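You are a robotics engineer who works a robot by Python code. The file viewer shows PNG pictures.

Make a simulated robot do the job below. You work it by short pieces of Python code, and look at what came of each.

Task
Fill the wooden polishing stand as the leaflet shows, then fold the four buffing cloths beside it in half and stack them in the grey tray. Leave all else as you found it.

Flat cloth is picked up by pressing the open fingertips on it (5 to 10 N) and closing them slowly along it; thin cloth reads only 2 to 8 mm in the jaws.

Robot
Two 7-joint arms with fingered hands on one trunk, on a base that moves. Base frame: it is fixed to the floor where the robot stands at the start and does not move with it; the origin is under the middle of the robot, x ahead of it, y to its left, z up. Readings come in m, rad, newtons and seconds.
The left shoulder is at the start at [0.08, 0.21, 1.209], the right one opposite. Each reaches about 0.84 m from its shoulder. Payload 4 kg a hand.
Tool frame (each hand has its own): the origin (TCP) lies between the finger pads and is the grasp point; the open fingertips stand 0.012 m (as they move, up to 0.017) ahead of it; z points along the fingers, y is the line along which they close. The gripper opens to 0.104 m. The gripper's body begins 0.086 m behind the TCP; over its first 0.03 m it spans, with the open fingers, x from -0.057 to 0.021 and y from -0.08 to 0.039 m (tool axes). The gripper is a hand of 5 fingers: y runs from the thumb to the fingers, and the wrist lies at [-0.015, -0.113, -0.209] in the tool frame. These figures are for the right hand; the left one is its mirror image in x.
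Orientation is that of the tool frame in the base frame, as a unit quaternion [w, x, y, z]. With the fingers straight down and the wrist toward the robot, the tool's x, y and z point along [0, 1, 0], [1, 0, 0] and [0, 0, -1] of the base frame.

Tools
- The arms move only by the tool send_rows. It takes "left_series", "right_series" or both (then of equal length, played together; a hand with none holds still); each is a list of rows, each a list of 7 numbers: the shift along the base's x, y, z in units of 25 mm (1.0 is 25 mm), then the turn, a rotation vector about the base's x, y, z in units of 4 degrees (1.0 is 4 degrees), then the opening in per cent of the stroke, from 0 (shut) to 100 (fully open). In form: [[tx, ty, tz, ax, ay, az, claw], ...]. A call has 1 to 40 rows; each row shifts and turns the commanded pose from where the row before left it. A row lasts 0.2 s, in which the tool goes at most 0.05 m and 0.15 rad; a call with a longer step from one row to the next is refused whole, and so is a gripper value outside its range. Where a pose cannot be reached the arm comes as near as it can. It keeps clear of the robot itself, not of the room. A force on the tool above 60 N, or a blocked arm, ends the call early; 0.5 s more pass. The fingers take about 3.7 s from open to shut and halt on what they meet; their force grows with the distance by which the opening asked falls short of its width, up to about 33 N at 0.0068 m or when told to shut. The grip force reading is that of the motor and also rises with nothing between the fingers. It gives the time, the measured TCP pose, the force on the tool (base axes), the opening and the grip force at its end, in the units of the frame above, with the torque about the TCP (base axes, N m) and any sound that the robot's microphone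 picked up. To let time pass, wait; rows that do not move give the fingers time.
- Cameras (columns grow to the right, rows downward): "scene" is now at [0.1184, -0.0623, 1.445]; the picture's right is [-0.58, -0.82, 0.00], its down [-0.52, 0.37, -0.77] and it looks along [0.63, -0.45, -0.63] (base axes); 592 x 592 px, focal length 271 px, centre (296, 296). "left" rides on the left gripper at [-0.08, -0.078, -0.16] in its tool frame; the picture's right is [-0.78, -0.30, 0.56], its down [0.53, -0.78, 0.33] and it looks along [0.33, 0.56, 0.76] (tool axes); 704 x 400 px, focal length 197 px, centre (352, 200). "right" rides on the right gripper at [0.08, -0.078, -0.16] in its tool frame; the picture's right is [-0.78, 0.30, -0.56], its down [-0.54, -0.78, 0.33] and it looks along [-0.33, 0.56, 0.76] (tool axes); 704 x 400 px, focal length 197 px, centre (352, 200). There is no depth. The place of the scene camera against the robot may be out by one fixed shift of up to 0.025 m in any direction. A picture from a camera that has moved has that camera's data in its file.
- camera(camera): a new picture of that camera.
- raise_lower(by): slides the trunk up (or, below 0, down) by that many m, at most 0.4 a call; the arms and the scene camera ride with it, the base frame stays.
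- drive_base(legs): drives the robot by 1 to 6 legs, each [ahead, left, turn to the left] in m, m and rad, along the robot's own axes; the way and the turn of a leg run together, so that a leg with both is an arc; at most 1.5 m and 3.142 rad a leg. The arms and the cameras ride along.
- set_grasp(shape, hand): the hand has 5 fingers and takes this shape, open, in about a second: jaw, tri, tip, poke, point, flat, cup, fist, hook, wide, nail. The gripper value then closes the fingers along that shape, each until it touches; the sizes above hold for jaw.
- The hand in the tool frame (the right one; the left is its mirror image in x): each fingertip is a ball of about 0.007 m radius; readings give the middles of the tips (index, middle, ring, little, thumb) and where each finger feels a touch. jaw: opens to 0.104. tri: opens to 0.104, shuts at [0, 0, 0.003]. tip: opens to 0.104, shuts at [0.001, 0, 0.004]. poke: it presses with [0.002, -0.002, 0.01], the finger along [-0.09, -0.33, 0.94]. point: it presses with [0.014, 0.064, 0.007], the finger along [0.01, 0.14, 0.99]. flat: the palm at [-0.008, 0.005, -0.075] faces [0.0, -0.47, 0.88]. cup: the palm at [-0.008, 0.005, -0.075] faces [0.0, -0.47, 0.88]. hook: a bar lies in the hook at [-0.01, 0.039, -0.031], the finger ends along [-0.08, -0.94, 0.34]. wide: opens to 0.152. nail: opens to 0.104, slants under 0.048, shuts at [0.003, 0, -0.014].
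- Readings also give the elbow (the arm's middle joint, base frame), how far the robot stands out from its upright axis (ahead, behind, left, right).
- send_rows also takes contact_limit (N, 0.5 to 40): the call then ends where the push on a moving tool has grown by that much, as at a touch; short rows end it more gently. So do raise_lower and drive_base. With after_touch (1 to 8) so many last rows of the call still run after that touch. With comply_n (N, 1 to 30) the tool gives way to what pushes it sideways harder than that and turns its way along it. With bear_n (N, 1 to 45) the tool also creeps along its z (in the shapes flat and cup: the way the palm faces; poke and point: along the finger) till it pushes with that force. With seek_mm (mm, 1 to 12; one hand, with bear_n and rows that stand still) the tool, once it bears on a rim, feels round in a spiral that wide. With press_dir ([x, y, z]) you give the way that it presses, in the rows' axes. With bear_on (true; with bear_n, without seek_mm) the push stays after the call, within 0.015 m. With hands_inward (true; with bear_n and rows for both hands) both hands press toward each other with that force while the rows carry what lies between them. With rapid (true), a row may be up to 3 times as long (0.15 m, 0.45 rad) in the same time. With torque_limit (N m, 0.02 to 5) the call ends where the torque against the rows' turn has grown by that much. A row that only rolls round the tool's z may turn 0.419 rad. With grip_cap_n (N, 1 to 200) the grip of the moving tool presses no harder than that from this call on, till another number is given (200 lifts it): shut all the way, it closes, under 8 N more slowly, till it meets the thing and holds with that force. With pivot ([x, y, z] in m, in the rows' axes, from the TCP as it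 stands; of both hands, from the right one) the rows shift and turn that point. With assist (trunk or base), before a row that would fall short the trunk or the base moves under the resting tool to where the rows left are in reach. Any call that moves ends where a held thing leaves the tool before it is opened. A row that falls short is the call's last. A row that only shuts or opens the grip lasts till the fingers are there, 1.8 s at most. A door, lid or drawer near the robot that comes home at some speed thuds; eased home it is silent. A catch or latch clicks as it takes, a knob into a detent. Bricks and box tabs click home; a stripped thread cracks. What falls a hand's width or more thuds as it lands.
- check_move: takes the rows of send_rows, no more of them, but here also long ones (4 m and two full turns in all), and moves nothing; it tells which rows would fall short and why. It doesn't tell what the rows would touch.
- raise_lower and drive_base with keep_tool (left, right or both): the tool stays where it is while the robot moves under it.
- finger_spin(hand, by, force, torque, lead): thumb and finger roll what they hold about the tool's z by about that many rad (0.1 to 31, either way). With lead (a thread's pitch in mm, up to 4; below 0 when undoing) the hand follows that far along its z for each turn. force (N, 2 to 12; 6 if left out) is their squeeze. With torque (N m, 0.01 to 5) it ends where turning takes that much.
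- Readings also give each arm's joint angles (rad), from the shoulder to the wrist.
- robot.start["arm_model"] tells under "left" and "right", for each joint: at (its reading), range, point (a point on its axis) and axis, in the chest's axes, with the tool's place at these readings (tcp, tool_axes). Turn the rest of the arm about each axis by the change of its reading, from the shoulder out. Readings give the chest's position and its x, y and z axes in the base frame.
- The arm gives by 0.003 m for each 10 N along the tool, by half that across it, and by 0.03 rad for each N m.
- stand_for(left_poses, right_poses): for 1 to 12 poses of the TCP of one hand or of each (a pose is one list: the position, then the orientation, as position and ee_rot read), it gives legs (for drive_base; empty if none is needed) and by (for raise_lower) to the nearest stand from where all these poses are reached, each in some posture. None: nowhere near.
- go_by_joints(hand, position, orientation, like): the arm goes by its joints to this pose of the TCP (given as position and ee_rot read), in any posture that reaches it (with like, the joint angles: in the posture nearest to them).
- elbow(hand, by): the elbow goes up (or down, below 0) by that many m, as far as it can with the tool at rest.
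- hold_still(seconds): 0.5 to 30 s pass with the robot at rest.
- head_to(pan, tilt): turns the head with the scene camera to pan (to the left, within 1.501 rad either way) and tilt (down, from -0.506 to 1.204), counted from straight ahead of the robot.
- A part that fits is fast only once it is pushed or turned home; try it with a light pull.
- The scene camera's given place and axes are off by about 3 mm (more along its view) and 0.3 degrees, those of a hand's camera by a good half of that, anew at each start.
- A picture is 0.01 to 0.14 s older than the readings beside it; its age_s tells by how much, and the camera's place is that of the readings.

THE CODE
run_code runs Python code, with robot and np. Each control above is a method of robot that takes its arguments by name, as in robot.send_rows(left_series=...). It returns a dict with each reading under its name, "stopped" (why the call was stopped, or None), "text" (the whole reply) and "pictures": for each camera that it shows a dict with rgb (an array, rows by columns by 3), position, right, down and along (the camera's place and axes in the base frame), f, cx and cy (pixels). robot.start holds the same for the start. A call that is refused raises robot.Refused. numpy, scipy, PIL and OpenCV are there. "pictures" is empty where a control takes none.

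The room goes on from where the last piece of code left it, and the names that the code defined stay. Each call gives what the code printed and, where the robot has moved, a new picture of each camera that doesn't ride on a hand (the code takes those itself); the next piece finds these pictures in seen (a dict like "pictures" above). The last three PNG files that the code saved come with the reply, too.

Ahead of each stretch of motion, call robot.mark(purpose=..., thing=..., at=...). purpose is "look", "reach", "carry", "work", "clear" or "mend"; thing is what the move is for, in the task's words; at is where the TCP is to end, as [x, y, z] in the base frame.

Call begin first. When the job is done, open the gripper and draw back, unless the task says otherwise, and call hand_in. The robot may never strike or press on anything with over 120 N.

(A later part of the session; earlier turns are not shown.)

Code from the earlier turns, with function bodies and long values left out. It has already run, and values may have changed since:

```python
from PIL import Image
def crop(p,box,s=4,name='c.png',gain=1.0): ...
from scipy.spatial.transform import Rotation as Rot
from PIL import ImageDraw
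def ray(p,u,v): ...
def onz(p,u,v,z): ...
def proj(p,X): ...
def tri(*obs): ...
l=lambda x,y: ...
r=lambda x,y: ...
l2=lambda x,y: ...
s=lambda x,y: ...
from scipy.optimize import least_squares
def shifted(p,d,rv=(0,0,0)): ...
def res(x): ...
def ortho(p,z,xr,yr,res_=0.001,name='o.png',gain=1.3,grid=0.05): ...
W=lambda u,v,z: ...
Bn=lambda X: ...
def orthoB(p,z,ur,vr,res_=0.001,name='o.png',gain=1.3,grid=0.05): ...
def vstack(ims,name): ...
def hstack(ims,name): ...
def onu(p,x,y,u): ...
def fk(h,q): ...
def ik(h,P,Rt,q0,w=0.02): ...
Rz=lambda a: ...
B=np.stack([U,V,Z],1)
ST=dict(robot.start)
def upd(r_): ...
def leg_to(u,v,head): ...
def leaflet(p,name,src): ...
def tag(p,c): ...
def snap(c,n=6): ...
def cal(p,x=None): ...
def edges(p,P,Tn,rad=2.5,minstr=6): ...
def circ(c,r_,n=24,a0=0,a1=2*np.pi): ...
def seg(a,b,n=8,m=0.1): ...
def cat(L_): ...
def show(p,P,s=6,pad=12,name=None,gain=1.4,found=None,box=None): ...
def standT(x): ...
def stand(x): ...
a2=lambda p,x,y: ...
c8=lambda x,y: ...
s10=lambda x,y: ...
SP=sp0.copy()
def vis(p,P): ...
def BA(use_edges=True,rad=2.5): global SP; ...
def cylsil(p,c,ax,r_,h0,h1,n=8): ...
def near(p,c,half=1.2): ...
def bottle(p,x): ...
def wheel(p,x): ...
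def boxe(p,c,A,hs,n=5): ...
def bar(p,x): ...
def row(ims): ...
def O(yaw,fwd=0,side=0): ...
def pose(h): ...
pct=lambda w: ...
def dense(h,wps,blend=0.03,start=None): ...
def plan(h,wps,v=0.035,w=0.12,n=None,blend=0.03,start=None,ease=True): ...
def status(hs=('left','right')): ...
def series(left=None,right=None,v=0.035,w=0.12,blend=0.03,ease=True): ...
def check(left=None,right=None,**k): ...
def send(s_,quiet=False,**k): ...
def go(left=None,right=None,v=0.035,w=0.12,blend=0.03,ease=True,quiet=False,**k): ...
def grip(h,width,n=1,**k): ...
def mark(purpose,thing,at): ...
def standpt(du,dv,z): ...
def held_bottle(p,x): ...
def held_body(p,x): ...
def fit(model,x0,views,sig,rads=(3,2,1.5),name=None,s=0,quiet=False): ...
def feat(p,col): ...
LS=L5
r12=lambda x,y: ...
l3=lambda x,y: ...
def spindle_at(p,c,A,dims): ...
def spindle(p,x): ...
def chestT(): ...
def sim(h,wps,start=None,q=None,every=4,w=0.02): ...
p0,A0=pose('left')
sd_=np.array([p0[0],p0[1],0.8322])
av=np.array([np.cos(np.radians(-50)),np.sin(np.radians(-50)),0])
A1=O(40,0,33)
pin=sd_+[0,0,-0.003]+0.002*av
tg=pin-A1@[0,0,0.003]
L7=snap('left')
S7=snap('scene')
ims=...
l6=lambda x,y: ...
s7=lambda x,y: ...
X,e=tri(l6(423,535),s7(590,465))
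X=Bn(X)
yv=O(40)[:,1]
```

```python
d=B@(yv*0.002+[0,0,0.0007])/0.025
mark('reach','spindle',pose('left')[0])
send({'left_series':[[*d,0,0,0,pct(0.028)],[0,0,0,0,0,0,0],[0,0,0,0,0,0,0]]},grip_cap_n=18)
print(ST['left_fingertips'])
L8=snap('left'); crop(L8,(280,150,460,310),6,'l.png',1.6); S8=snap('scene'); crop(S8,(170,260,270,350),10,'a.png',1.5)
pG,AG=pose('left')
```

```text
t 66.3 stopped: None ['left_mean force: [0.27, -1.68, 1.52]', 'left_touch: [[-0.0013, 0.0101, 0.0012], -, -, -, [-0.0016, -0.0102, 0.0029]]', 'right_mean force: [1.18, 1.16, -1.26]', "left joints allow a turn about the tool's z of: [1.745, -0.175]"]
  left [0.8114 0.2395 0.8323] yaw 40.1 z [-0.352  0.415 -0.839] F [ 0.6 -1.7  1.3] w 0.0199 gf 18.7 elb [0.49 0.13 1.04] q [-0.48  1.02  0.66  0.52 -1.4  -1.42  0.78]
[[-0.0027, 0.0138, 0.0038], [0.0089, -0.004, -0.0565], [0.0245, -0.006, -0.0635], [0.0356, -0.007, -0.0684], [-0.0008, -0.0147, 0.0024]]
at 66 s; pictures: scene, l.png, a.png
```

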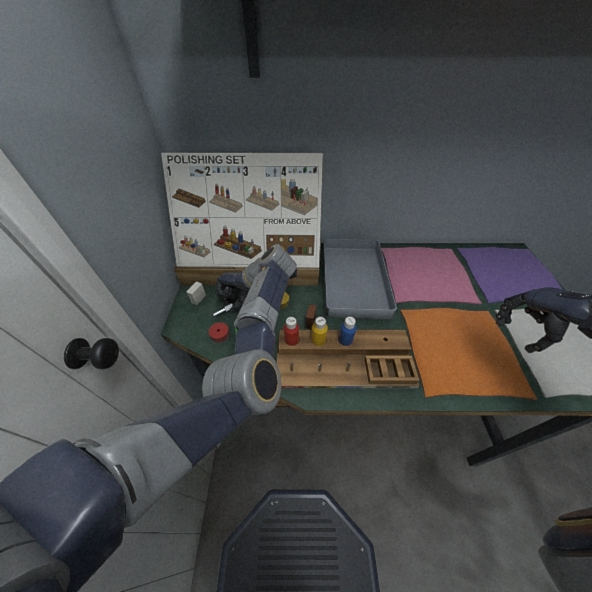

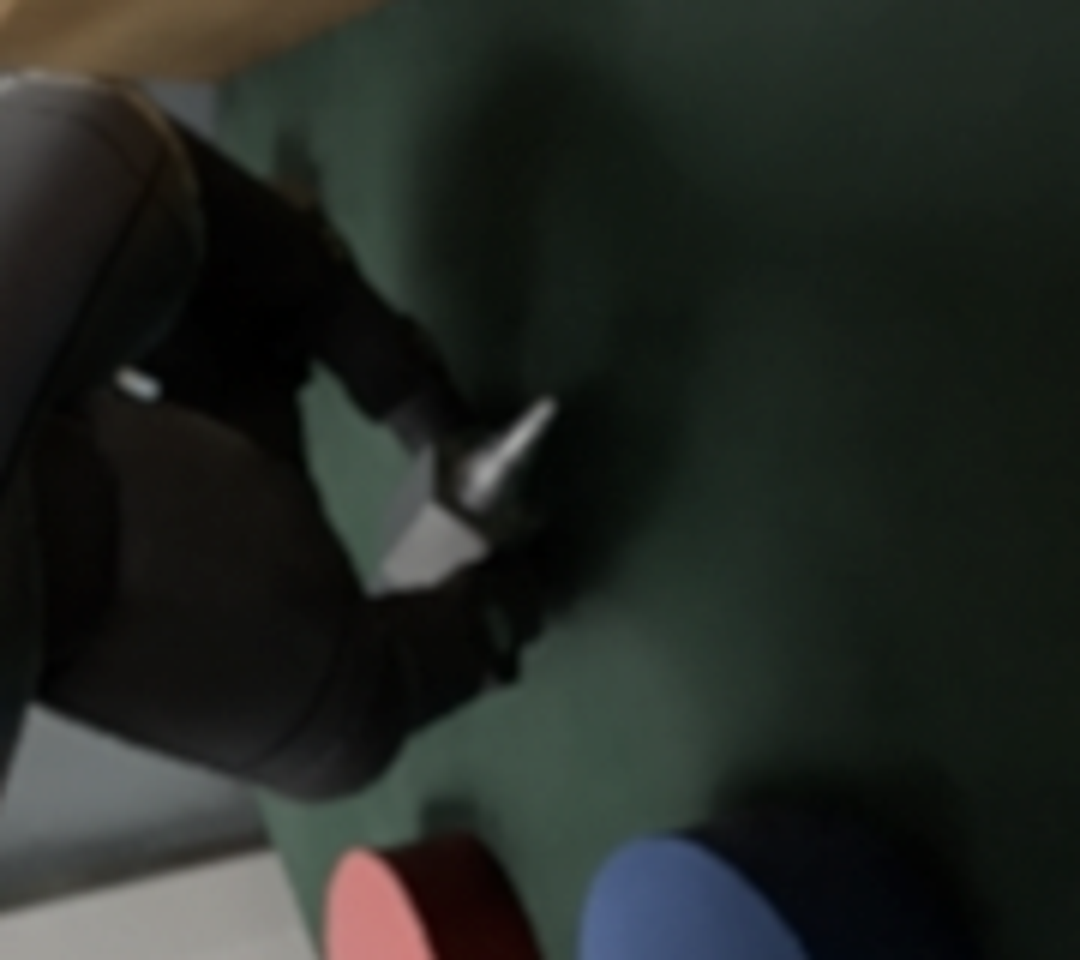

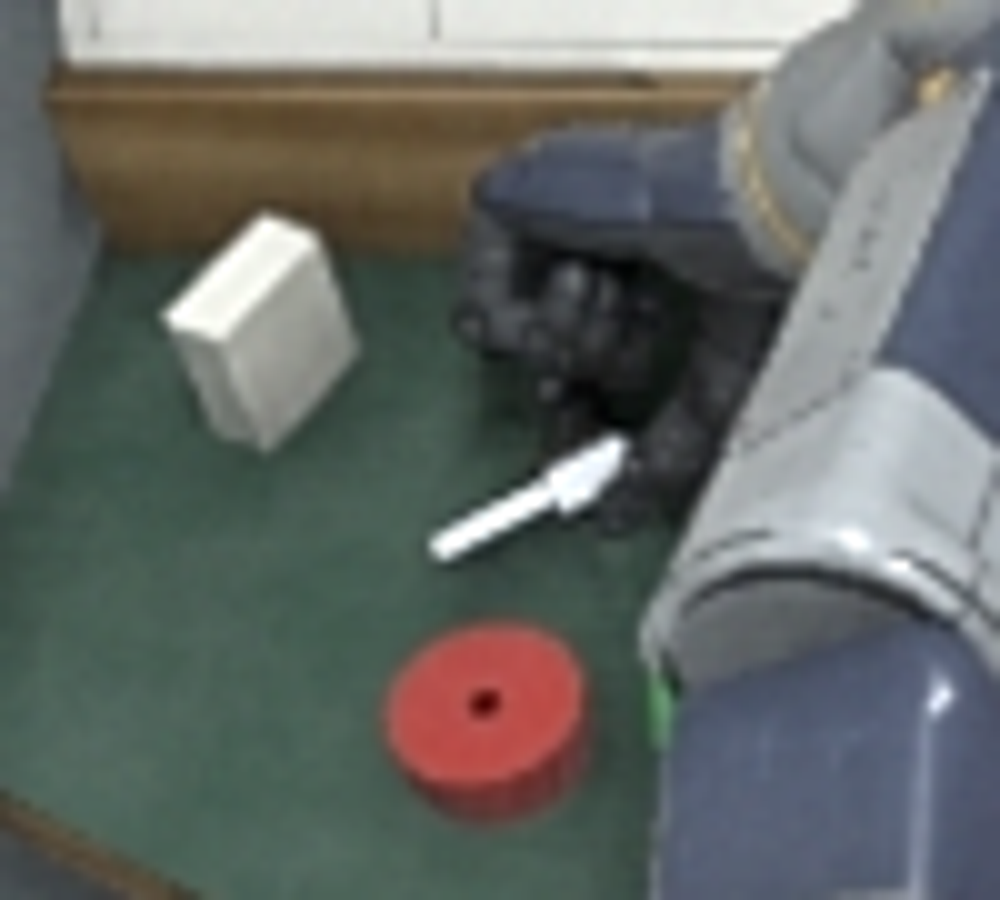

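```python
t_=Bn(onz(cal(L8),280+549/6,150+403/6,0.830)); e_=Bn(onz(cal(S8),170+436/10,260+549/10,0.830))
ax=(t_-e_)/np.linalg.norm(t_-e_); print(t_,e_,np.linalg.norm(t_-e_),np.degrees(np.arctan2(ax[1],ax[0])))
ax_t=AG.T@ax; end_t=AG.T@(e_-pG); print(ax_t,end_t)
A1=O(50,0,-57); A1=Rot.align_vectors([[0,0,1]],[A1@ax_t])[0].as_matrix()@A1
H4=standpt(0,SP[6],0.862); tg=H4+[0,0,0.014]-A1@end_t; print(H4,tg)
wp=[(pG+[0,0,0.07],),((0.78,0.17,1.02),O(40,0,5)),(tg+[0.01,0.0,0.10],A1),(tg,)]
sim('left',wp); r_=check(left=wp,v=0.03,blend=0.04)
if 'every row' in r_['text']:
    mark('carry','spindle',tg); go(left=wp,v=0.03,blend=0.04)
    L9=snap('left'); R9=snap('right'); S9=snap('scene'); p1,A1=pose('left')
    P=np.array([W(*(p1+A1@(end_t+ax_t*s_))) for s_ in np.arange(0,0.085,0.01)]+list(circ(W(*H4),0.0052,12)[0]))
    hstack([show(cal(q),P,s_,pad=22) for q,s_ in((R9,8),(S9,10),(L9,5))],'a.png'); crop(R9,(0,0,704,400),2,'r.png',1.3)
```

```text
[0.8327 0.2133 0.83  ] [0.7851 0.2784 0.83  ] 0.08073426237904673 -53.83026866324085
[-0.837  -0.0679 -0.5429] [0.0379 0.0049 0.0274]
[ 0.6836 -0.1766  0.862 ] [ 0.6808 -0.1765  0.9229]
0 [0.811 0.24  0.845] q [-0.48  1.03  0.66  0.54 -1.4  -1.44  0.76] err 0.000 0.00 elb [0.49 0.13 1.04] wr [0.79 0.09 1.03]
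4 [0.795 0.204 0.963] q [-0.68  1.05  0.71  1.08 -1.27 -1.56  0.49] err 0.000 0.00 elb [0.47 0.08 1.05] wr [0.74 0.09 1.17]
8 [0.763 0.103 1.021] q [-0.95  1.04  0.75  1.45 -1.12 -1.59  0.66] err 0.000 0.00 elb [0.41 0.04 1.04] wr [0.65 0.06 1.23]
12 [ 0.729 -0.029  1.022] q [-1.26  0.91  0.75  1.55 -1.06 -1.44  1.2 ] err 0.000 0.00 elb [0.33 0.03 1.01] wr [ 0.57 -0.03  1.2 ]
16 [ 0.695 -0.16   1.021] q [-1.46  0.82  0.66  1.37 -1.2  -1.21  1.94] err 0.000 0.00 elb [0.29 0.04 0.99] wr [ 0.49 -0.13  1.14]
20 [ 0.681 -0.176  0.923] q [-1.49  0.66  0.65  1.2  -1.27 -1.08  2.3 ] err 0.000 0.00 elb [0.28 0.08 0.96] wr [ 0.47 -0.14  1.03]
24 rows: every row is in reach
left fingertips at the last pose, as now bent (base frame): [[0.611, -0.367, 0.921], [0.567, -0.328, 0.946], [0.557, -0.317, 0.936], [0.55, -0.309, 0.93], [0.586, -0.381, 0.923]]
t 71.4 stopped: None ['left_touch: [[0.0, 0.0107, 0.0019], -, -, -, [0.0002, -0.0099, 0.0029]]', "left joints allow a turn about the tool's z of: [1.571, -3.665]"]
  left [ 0.6803 -0.1775  0.9222] yaw 49.6 z [ 0.617 -0.571 -0.542] F [-2.3  1.8 -0.3] w 0.018 gf 18.4 elb [0.27 0.08 0.96] q [-1.52  0.66  0.71  1.22 -1.29 -1.06  2.28]
at 71 s; pictures: scene, a.png, r.png
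```

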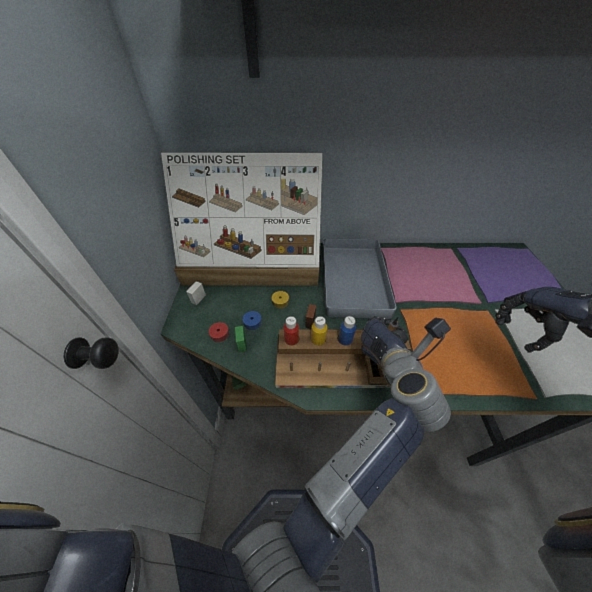

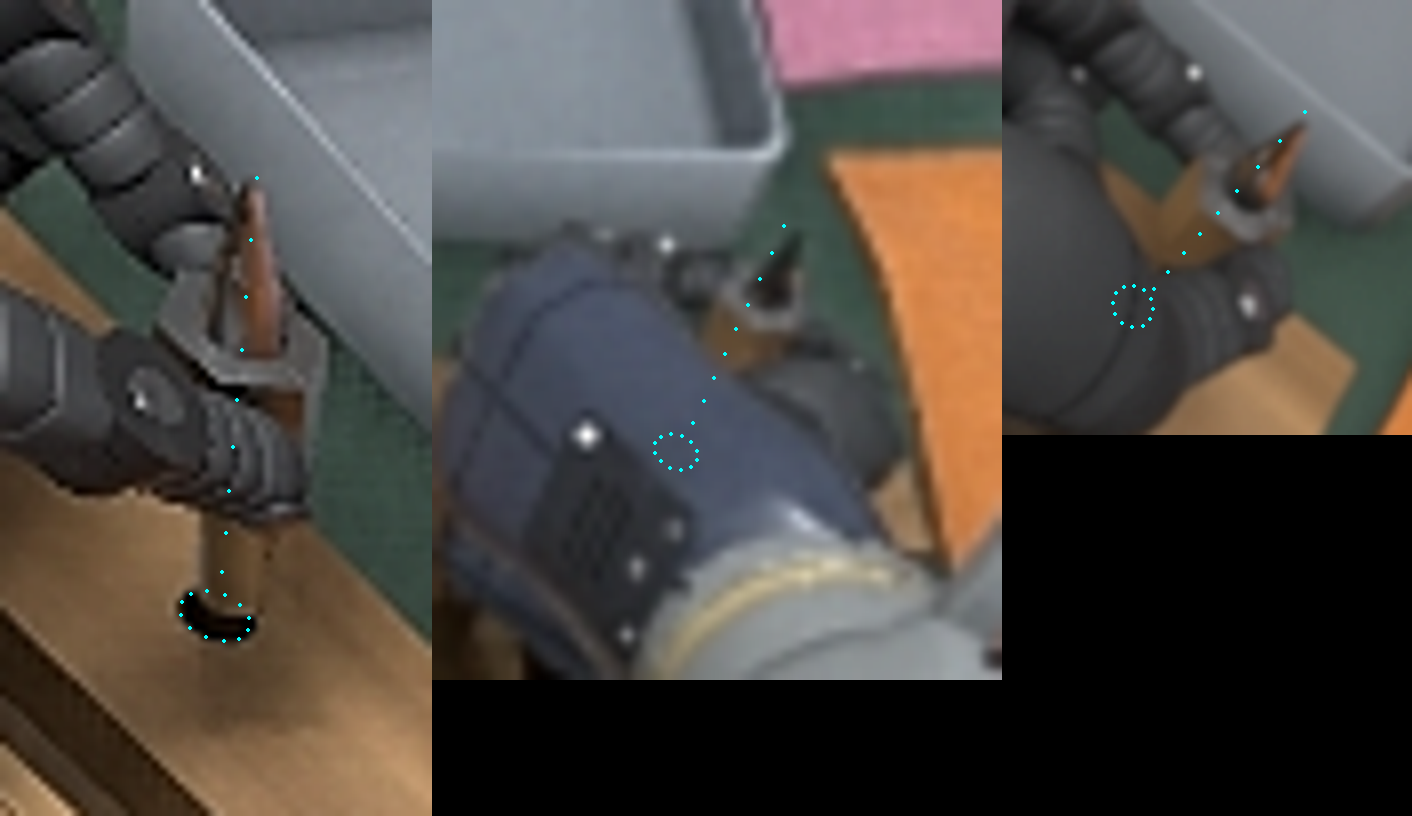

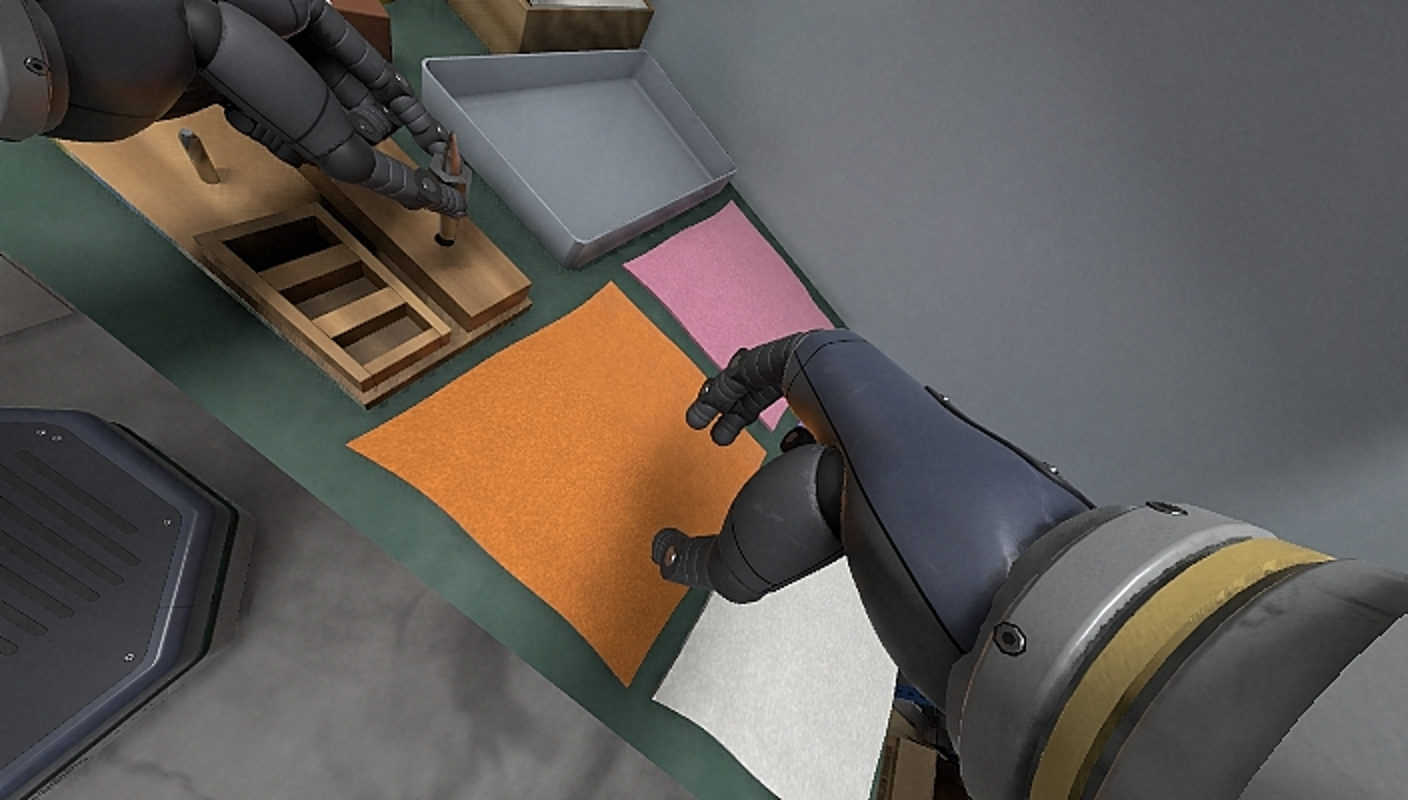

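```python
for nm,a_,b_ in (('R2',r12(672,783),r12(218,1245)),('LS',(cal(LS),315+138/12,285+140/12),(cal(LS),315+778/12,285+640/12))):
    for z in (0.829,0.831): print(nm,z,np.linalg.norm(onz(*a_,z)-onz(*b_,z)))
R9=snap('right',16); L9=snap('left',12); S9=snap('scene',12)
def zoom(p,box,s,gain=1.5,step=5):
    im=Image.fromarray(np.clip(p['rgb']*float(gain),0,255).astype(np.uint8)).crop(box); im=im.resize((im.width*s,im.height*s),Image.LANCZOS); d=ImageDraw.Draw(im)
    for x in range(box[0]+(-box[0])%step,box[2],step): d.line([((x-box[0])*s,0),((x-box[0])*s,8)],fill=(255,255,0)); d.text(((x-box[0])*s+2,8),str(x),fill=(255,255,0))
    for y in range(box[1]+(-box[1])%step,box[3],step): d.line([(0,(y-box[1])*s),(8,(y-box[1])*s)],fill=(255,255,0)); d.text((10,(y-box[1])*s-5),str(y),fill=(255,255,0))
    return im
zoom(R9,(205,60,245,130),16).save('a.png'); zoom(L9,(340,205,390,260),16).save('b.png'); zoom(S9,(380,310,410,340),24).save('c.png')
```

```text
R2 0.829 0.08553085370662429
R2 0.831 0.0849274027584328
LS 0.829 0.08434335880673552
LS 0.831 0.08357951388159877
at 71 s; pictures: a.png, b.png, c.png
```

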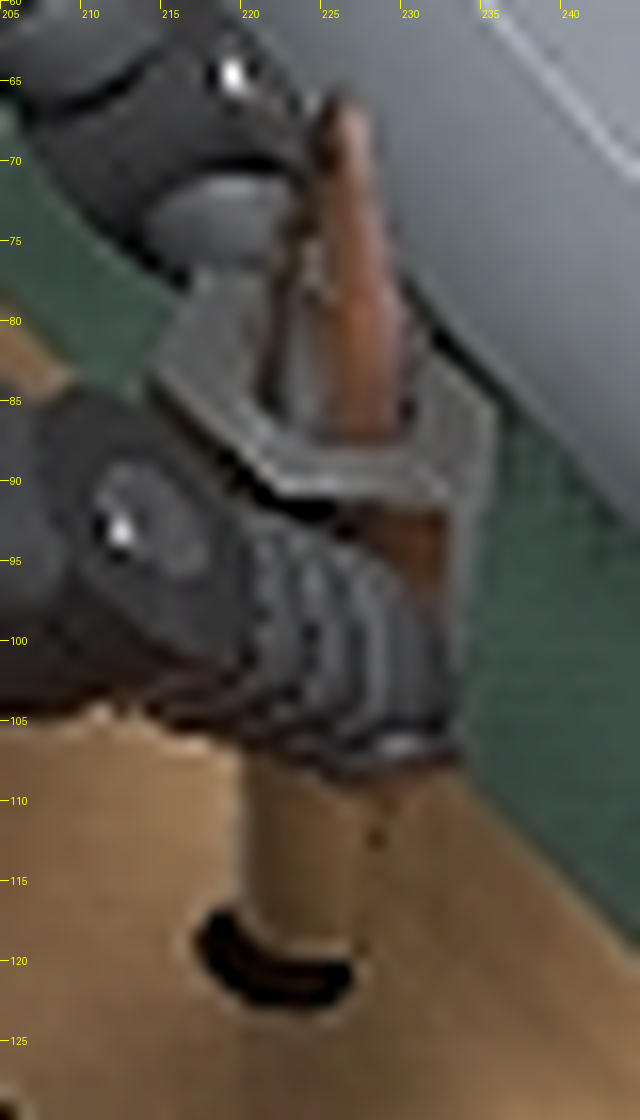

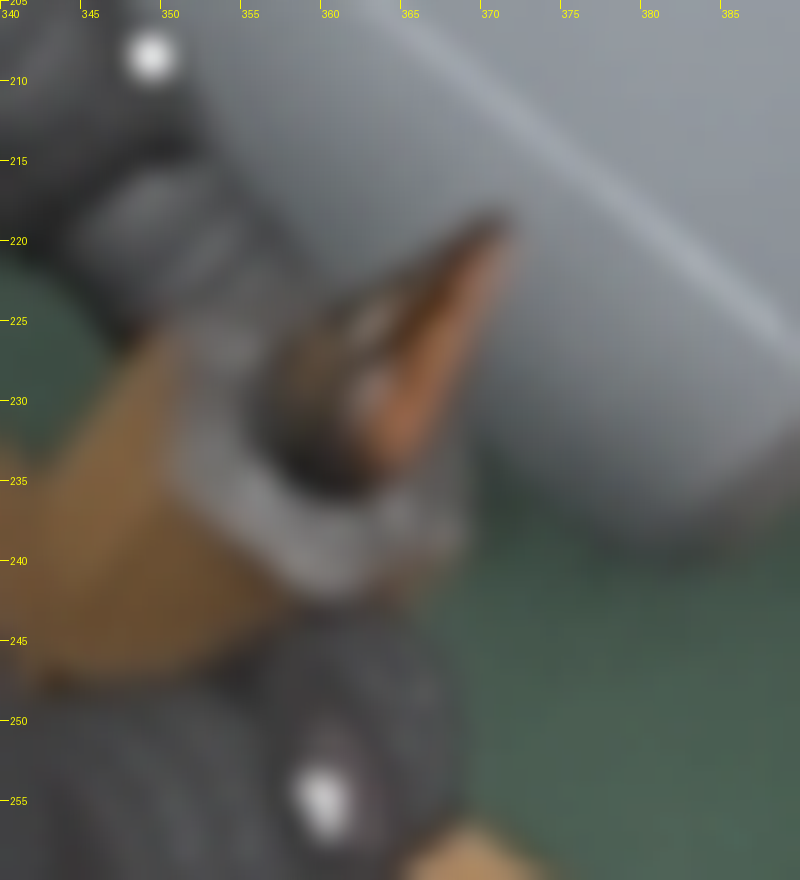

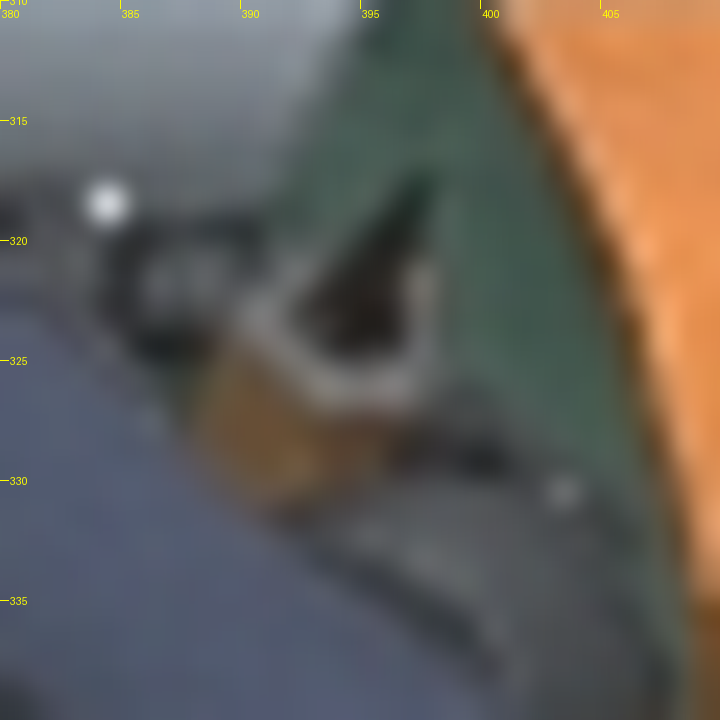

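```python
def fitsp(obs,x0):
    def f(x):
        e=W(*x[:3]); a=B@np.array([x[3],x[4],1]); a/=np.linalg.norm(a); o=[]
        for p,k,u,v,s_ in obs: o.append((proj(cal(p),e+a*{'end':0,'tip':x[5],'hex':x[6]}[k])[0]-[u,v])/s_)
        return np.r_[np.concatenate(o),(x[5]-0.0843)/0.0008,(x[6]-0.0585)/0.0015,x[3]/0.05,x[4]/0.05]
    s_=least_squares(f,x0,x_scale=0.001); print(s_.x,s_.fun.round(1),np.sqrt(np.diag(np.linalg.inv(s_.jac.T@s_.jac)))); return s_.x
xs=fitsp([(R9,'tip',226.3,66.8,.4),(L9,'tip',371,219.3,.5),(S9,'tip',397.5,317.5,.6),(R9,'hex',225.5,84.2,.3),(L9,'hex',360.5,231.5,.4),(S9,'hex',394.3,323,.4),(R9,'end',224.0,116.8,.35)],[*H4[:2],0.875,0,0,0.084,0.058])
print('hole as seen',Bn(onz(cal(R9),222.2,119.7,0.862)),proj(cal(R9),W(*H4)),H4)
```

```text
[ 0.6844 -0.1789  0.8713 -0.0445 -0.003   0.0839  0.0596] [-0.5  0.3  1.  -0.3 -0.8  0.  -0.4  0.3  0.6 -0.5 -0.9  1.3  0.   0.1 -0.5  0.8 -0.9 -0.1] [0.0006 0.0006 0.0007 0.0089 0.0079 0.0007 0.0007]
hole as seen [ 0.6844 -0.1763  0.862 ] [[221.9205 120.0363]] [ 0.6836 -0.1766  0.862 ]
at 71 s; pictures: none, as the robot has not moved
```

```python
p1,A1=pose('left'); a=np.array([xs[3],xs[4],1]); a/=np.linalg.norm(a); ax_t=A1.T@a; end_t=A1.T@(xs[:3]-p1)
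A2=Rot.align_vectors([[0,0,1]],[a])[0].as_matrix()@A1; H4=np.array([0.6841,-0.1764,0.862]); tg=H4+[0,0,0.003]-A2@end_t
mark('carry','spindle',tg); go(left=[(tg,A2)],v=0.004,w=0.03,ease=False)
p1,A1=pose('left'); print(p1+A1@end_t,A1@ax_t)
R9=snap('right',12); zoom(R9,(205,60,245,130),16).save('a.png'); print(proj(cal(R9),W(*(p1+A1@end_t))))
```

```text
t 72.3 stopped: None ['left_touch: [[0.0006, 0.0101, 0.0025], -, -, -, [-0.0016, -0.01, 0.0031]]', "left joints allow a turn about the tool's z of: [1.571, -3.491]"]
  left [ 0.6822 -0.1743  0.9162] yaw 49.8 z [ 0.592 -0.575 -0.564] F [-2.8  1.4 -0.3] w 0.018 gf 18.3 elb [0.27 0.08 0.96] q [-1.52  0.67  0.73  1.23 -1.24 -1.06  2.24]
[ 0.684  -0.176   0.8652] [0.0011 0.0052 1.    ]
[[222.0308 118.1966]]
at 72 s; pictures: scene, a.png
```

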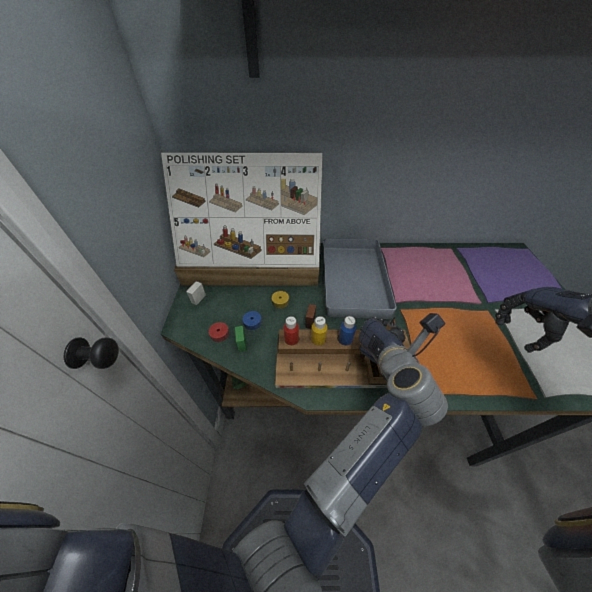

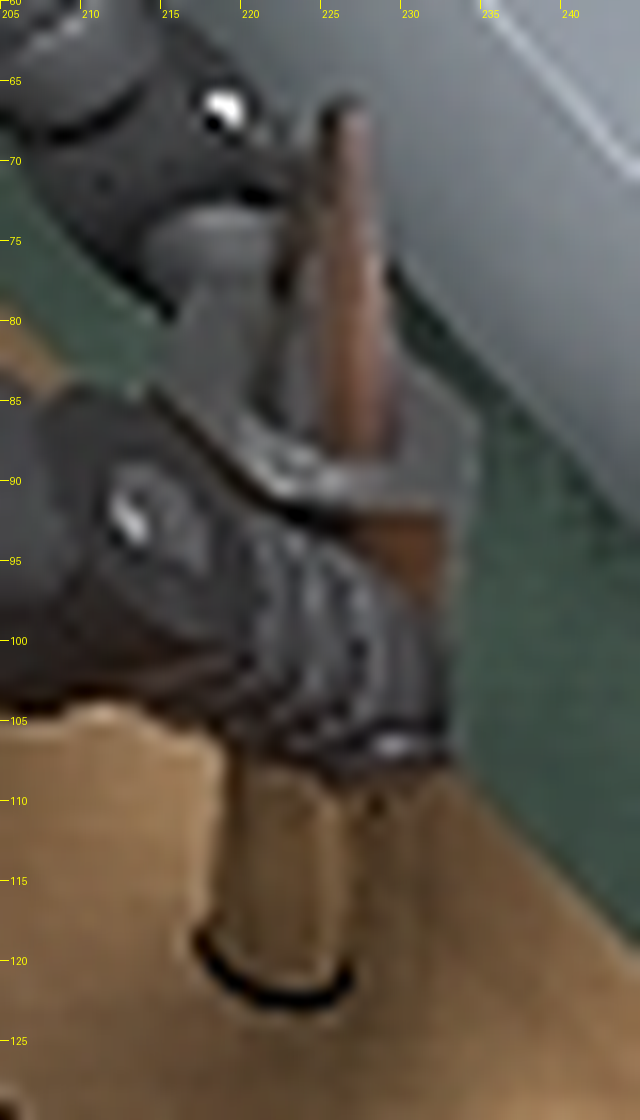

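```python
d=np.array([0.0003,0.0,0]); mark('carry','spindle',p1+[0,0,-0.029])
go(left=[(p1+d+[0,0,-0.002],A2),(p1+d+[0,0,-0.029],)],v=0.0035,blend=0.001,ease=False,contact_limit=5)
p2,A1=pose('left'); print(p2+A1@end_t)
R9=snap('right',8); zoom(R9,(195,60,255,140),12).save('a.png'); crop(R9,(0,0,352,200),4,'r.png',1.3)
```

```text
t 73.7 stopped: stopped in row 4 (left hand): the force on the tool changed by as much as was asked; the commanded pose now lies on the row's line, as far along as the tool got ['left_touch: [[-0.0001, 0.0093, 0.0022], -, -, -, [-0.0034, -0.0104, 0.0031]]', "left joints allow a turn about the tool's z of: [1.571, -3.491]", "stopped in row 4 (left hand): the force on the tool changed by as much as was asked; the commanded pose now lies on the row's line, as far along as the tool got"]
  left [ 0.6835 -0.1747  0.9108] yaw 49.8 z [ 0.595 -0.57  -0.566] F [-1.8  1.6  0.8] w 0.0184 gf 17.9 elb [0.27 0.08 0.96] q [-1.51  0.67  0.72  1.2  -1.25 -1.06  2.26]
[ 0.6855 -0.1759  0.8598]
at 74 s; pictures: scene, a.png, r.png
```

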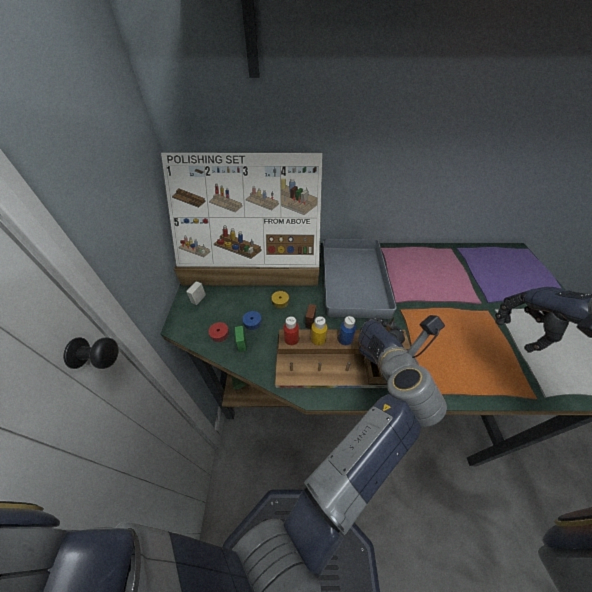

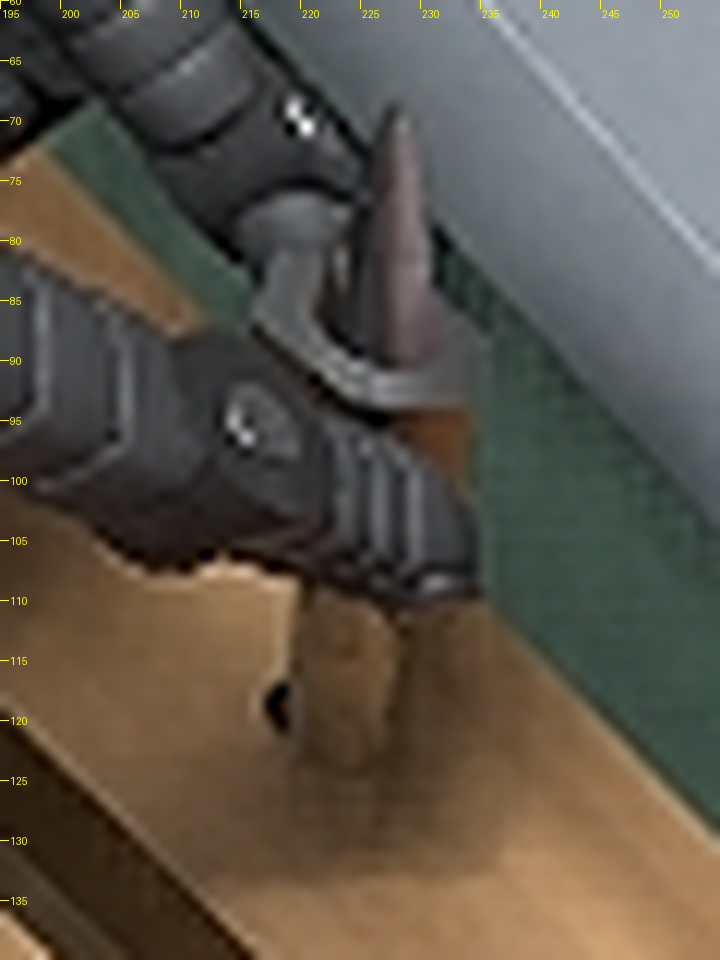

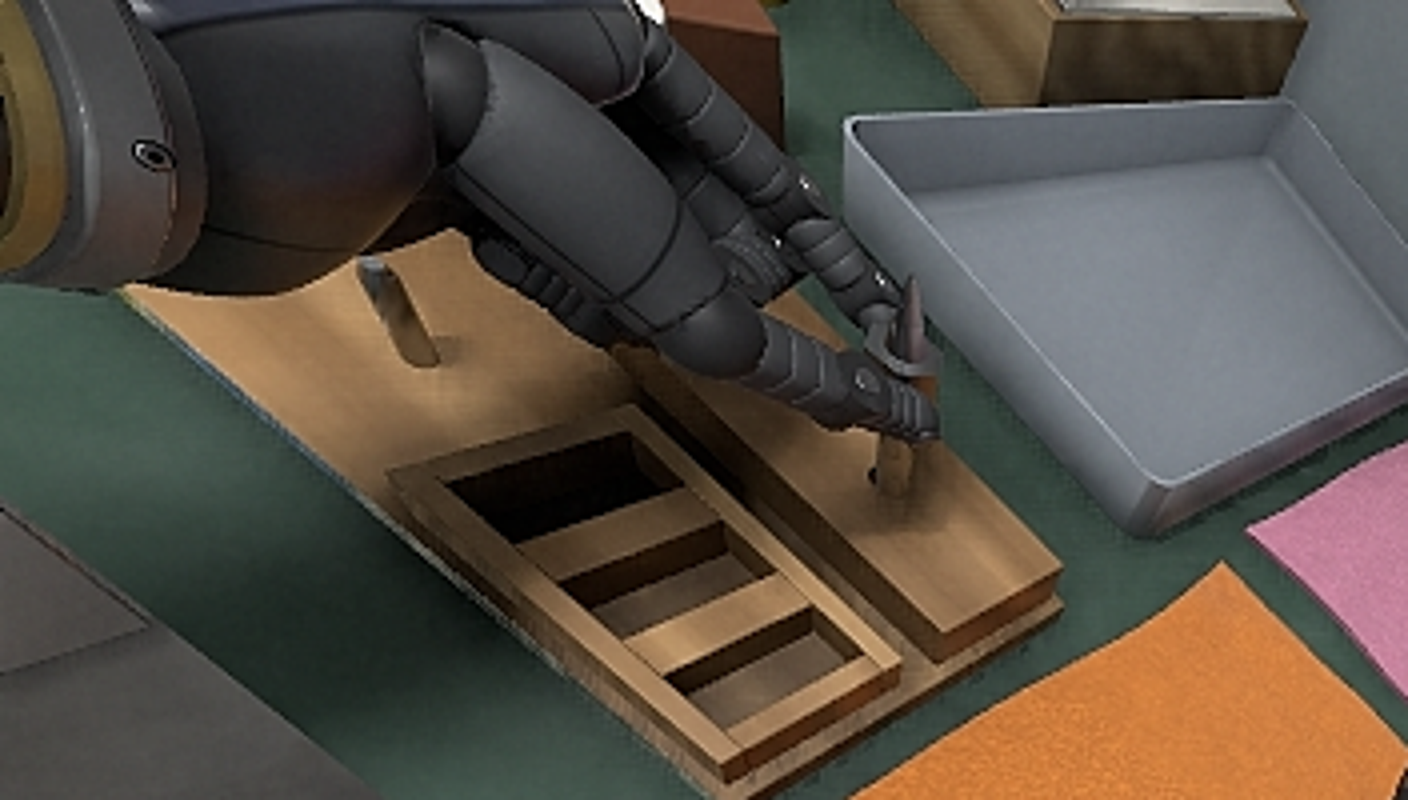

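```python
e1=Bn(onz(cal(R9),223.6,121.7,0.862)); h1=Bn(onz(cal(R9),222.2,119.8,0.862)); d=h1-e1; print(e1,h1,d)
mark('mend','spindle',p2+d)
go(left=[(p2+[0,0,0.0012],),(p2+d+[0,0,0.0012],)],v=0.002,blend=0.0003,ease=False)
p3,A1=pose('left'); print(p3-p2)
R9=snap('right',12); zoom(R9,(205,70,245,130),16).save('a.png')
```

```text
[ 0.6835 -0.1797  0.862 ] [ 0.6841 -0.1765  0.862 ] [0.0006 0.0032 0.    ]
t 74.6 stopped: None ['left_touch: [[0.0001, 0.0105, 0.002], -, -, -, [-0.0015, -0.0101, 0.0032]]', "left joints allow a turn about the tool's z of: [1.571, -3.491]"]
  left [ 0.6832 -0.1715  0.9114] yaw 49.8 z [ 0.595 -0.57  -0.567] F [-2.1  0.7 -1. ] w 0.0182 gf 18.1 elb [0.27 0.08 0.96] q [-1.51  0.66  0.72  1.22 -1.24 -1.06  2.25]
[-0.0003  0.0032  0.0006]
at 75 s; pictures: scene, a.png
```

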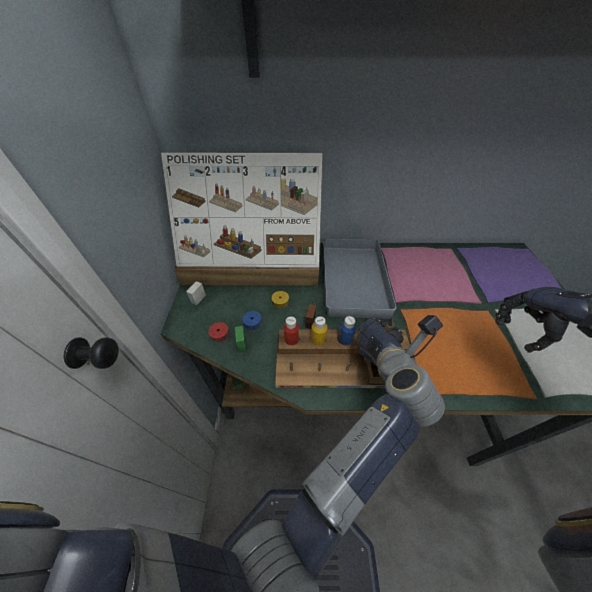

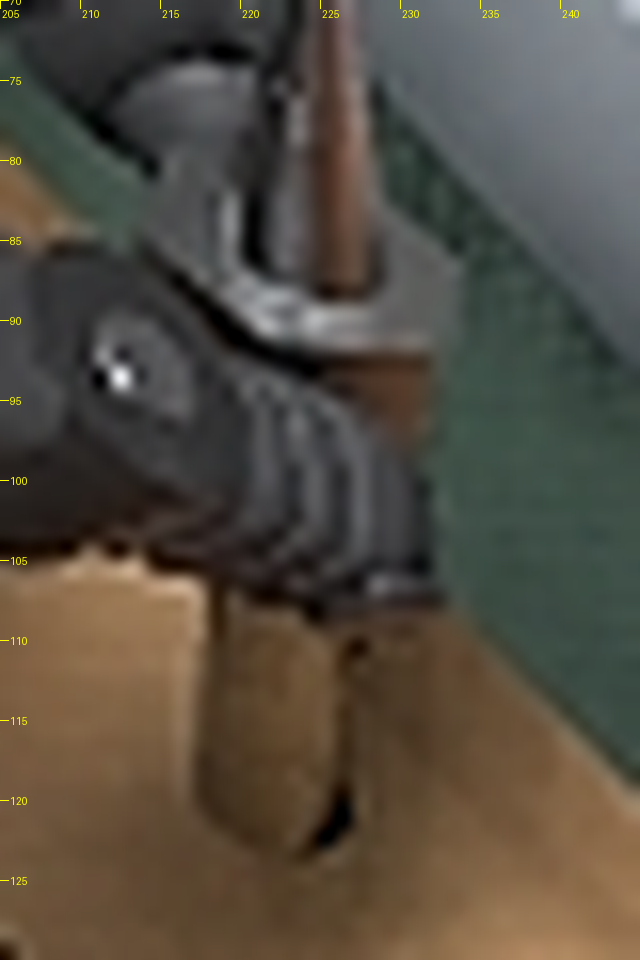

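```python
print(h1-Bn(onz(cal(R9),221.3,120.4,0.862)))
mark('carry','spindle',p3+[0,0,-0.025])
go(left=[(p3+[0.0004,0,-0.0008],),(p3+[0.0004,0,-0.026],)],v=0.003,blend=0.0003,ease=False,contact_limit=5)
p2,A1=pose('left'); print(p2-p3)
R9=snap('right',8); zoom(R9,(195,60,255,140),12).save('a.png')
```

```text
[0.0016 0.0002 0.    ]
t 75.7 stopped: stopped in row 3 (left hand): the force on the tool changed by as much as was asked; the commanded pose now lies on the row's line, as far along as the tool got ['left_touch: [[-0.0002, 0.0098, 0.0022], -, -, -, [-0.0021, -0.0095, 0.0029]]', "left joints allow a turn about the tool's z of: [1.571, -3.491]", "stopped in row 3 (left hand): the force on the tool changed by as much as was asked; the commanded pose now lies on the row's line, as far along as the tool got"]
  left [ 0.6843 -0.1713  0.9109] yaw 49.8 z [ 0.594 -0.571 -0.566] F [-2.3  1.4 -0.6] w 0.0182 gf 18.5 elb [0.27 0.08 0.96] q [-1.51  0.66  0.72  1.22 -1.24 -1.06  2.25]
[ 0.0011  0.0002 -0.0005]
at 76 s; pictures: scene, a.png
```

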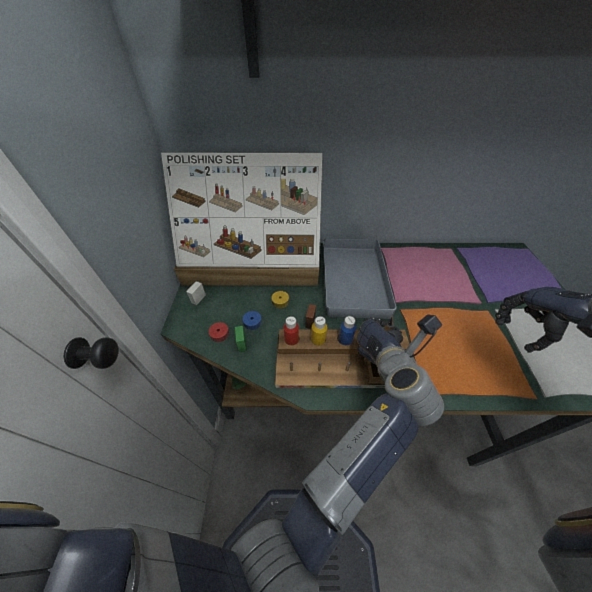

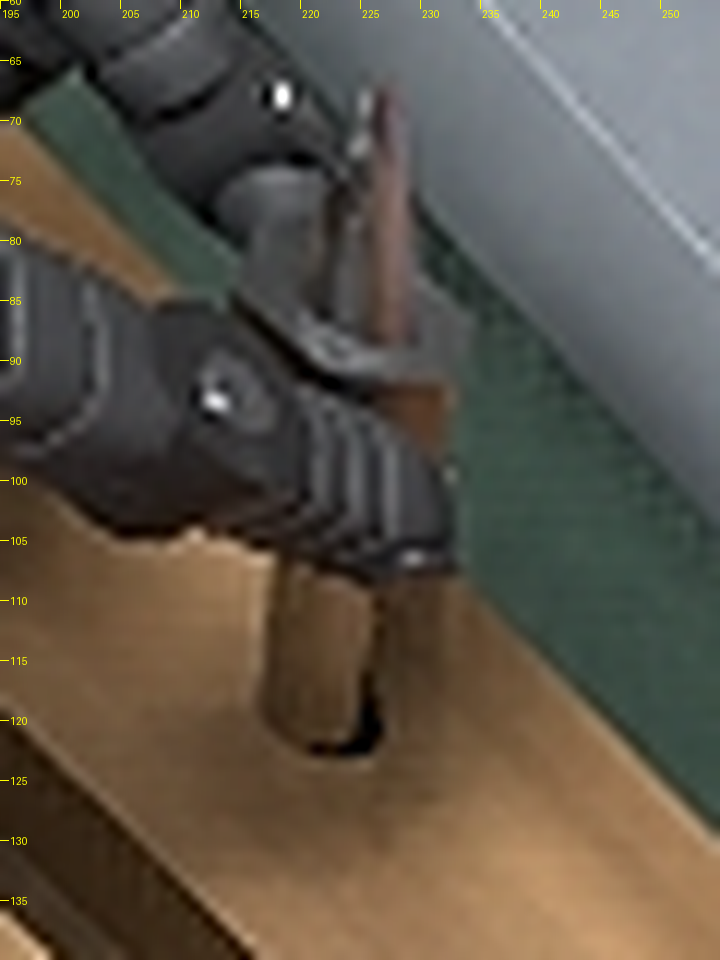

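```python
d=h1-Bn(onz(cal(R9),221.0,119.2,0.862)); print(d)
mark('mend','spindle',p2+d)
go(left=[(p2+d+[0,0,0.0003],)],v=0.001,ease=False)
p3,A1=pose('left'); print(p3-p2)
R9=snap('right',12); zoom(R9,(205,90,245,130),20).save('a.png')
```

```text
[ 0.0007 -0.0014  0.    ]
t 76.1 stopped: None ['left_touch: [[0.0001, 0.0099, 0.0026], -, -, -, [-0.0023, -0.0095, 0.0033]]', "left joints allow a turn about the tool's z of: [1.571, -3.491]"]
  left [ 0.6842 -0.1721  0.911 ] yaw 49.8 z [ 0.595 -0.57  -0.567] F [-1.8  2.  -0.8] w 0.0182 gf 17.9 elb [0.27 0.08 0.96] q [-1.51  0.66  0.72  1.22 -1.24 -1.06  2.25]
[-0.     -0.0009  0.0001]
at 76 s; pictures: scene, a.png
```

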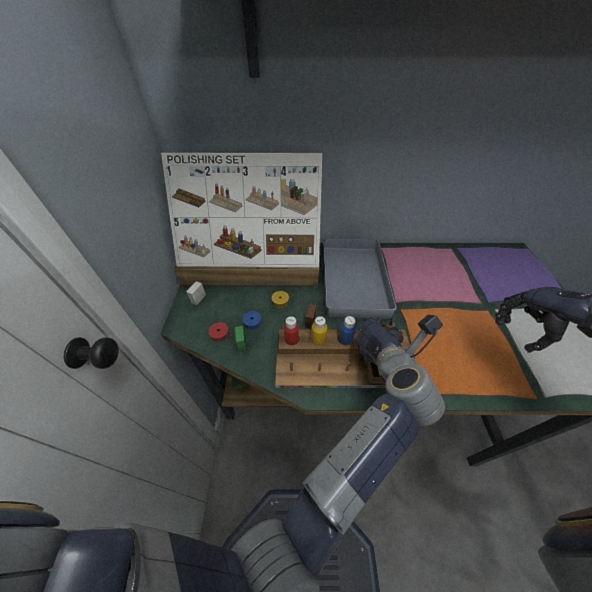

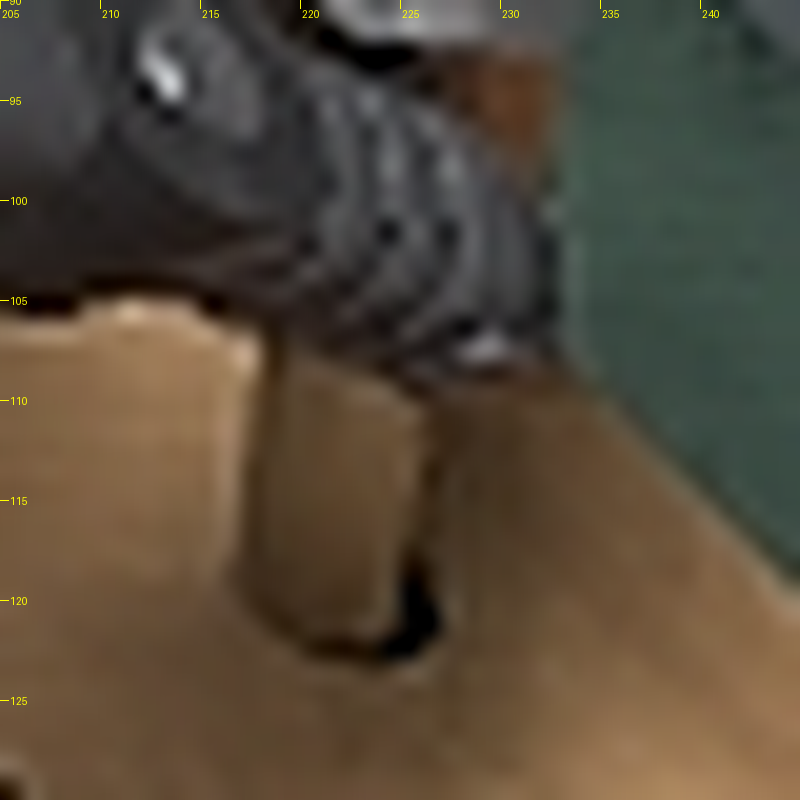

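```python
mark('mend','spindle',p3+[0.0003,-0.0004,0.001])
go(left=[(p3+[0.0003,-0.0004,0.003],),(p3+[0.0003,-0.0004,0.0008],)],v=0.002,blend=0.0002,ease=False)
p4,A1=pose('left'); print(p4-p3)
R9=snap('right',12); zoom(R9,(205,90,245,130),20).save('a.png')
```

```text
t 77.0 stopped: None ['left_touch: [[-0.0001, 0.0098, 0.0027], -, -, -, [-0.0002, -0.0104, 0.0027]]', "left joints allow a turn about the tool's z of: [1.571, -3.491]"]
  left [ 0.6852 -0.1733  0.9112] yaw 49.8 z [ 0.595 -0.57  -0.567] F [-2.9  1.9 -1.6] w 0.018 gf 17.8 elb [0.28 0.08 0.96] q [-1.5   0.67  0.71  1.21 -1.25 -1.06  2.25]
[ 0.001  -0.0012  0.0002]
at 77 s; pictures: scene, a.png
```

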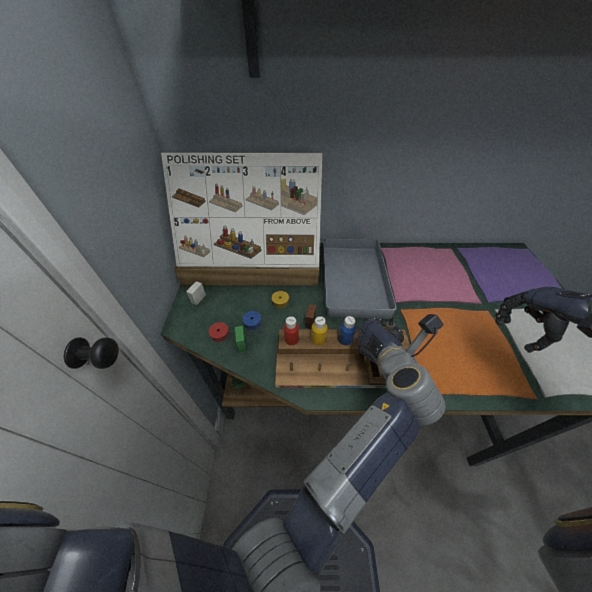

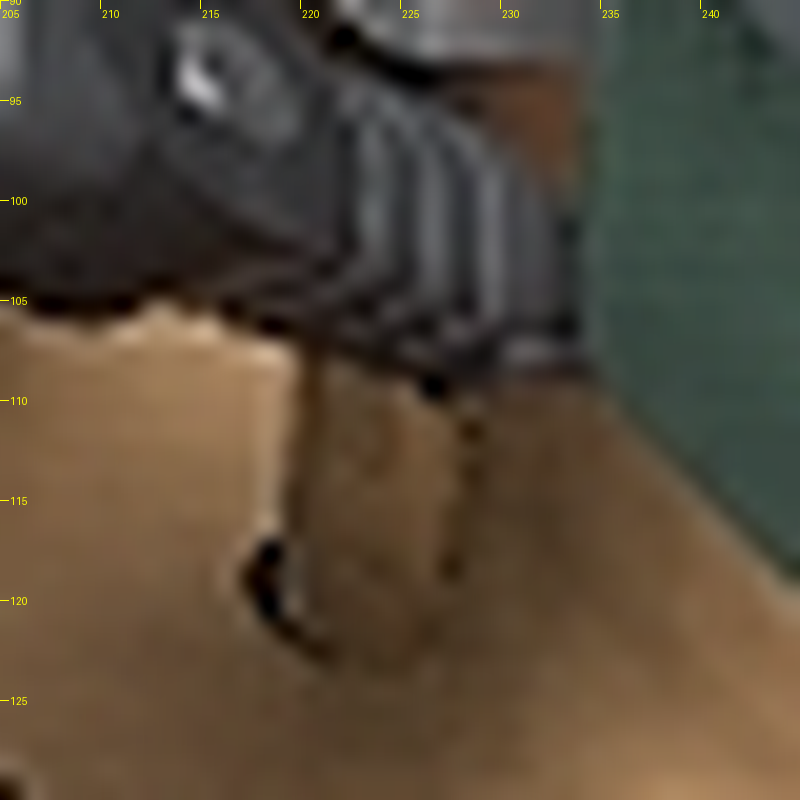

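```python
d=h1-Bn(onz(cal(R9),223.1,120.2,0.862)); print(d)
d=np.array([-0.0005,0.0009,0]); mark('carry','spindle',p4+d+[0,0,-0.024])
rows=[[*(B@(d+[0,0,0.002])/0.025),0,0,0,0],[0,0,-0.04,0,0,0,0],[0,0,-0.04,0,0,0,0],[0,0,-0.06,0,0,0,0],[0,0,-0.08,0,0,0,0]]+[[0,0,-0.15,0,0,0,0]]*6
send({'left_series':rows},contact_limit=5)
p5,A1=pose('left'); print(p5-p4)
R9=snap('right',12); zoom(R9,(195,70,255,140),12).save('a.png')
```

```text
[-0.0005  0.0011  0.    ]
t 79.5 stopped: None ['left_touch: [[-0.0007, 0.0099, 0.002], -, -, -, [-0.0011, -0.0091, 0.0024]]', "left joints allow a turn about the tool's z of: [1.571, -3.491]"]
  left [ 0.6845 -0.1729  0.886 ] yaw 49.9 z [ 0.59  -0.568 -0.573] F [-1.5  1.1  2.3] w 0.018 gf 17.7 elb [0.28 0.08 0.96] q [-1.49  0.64  0.71  1.16 -1.25 -1.03  2.32]
[-0.0008  0.0004 -0.0252]
at 80 s; pictures: scene, a.png
```

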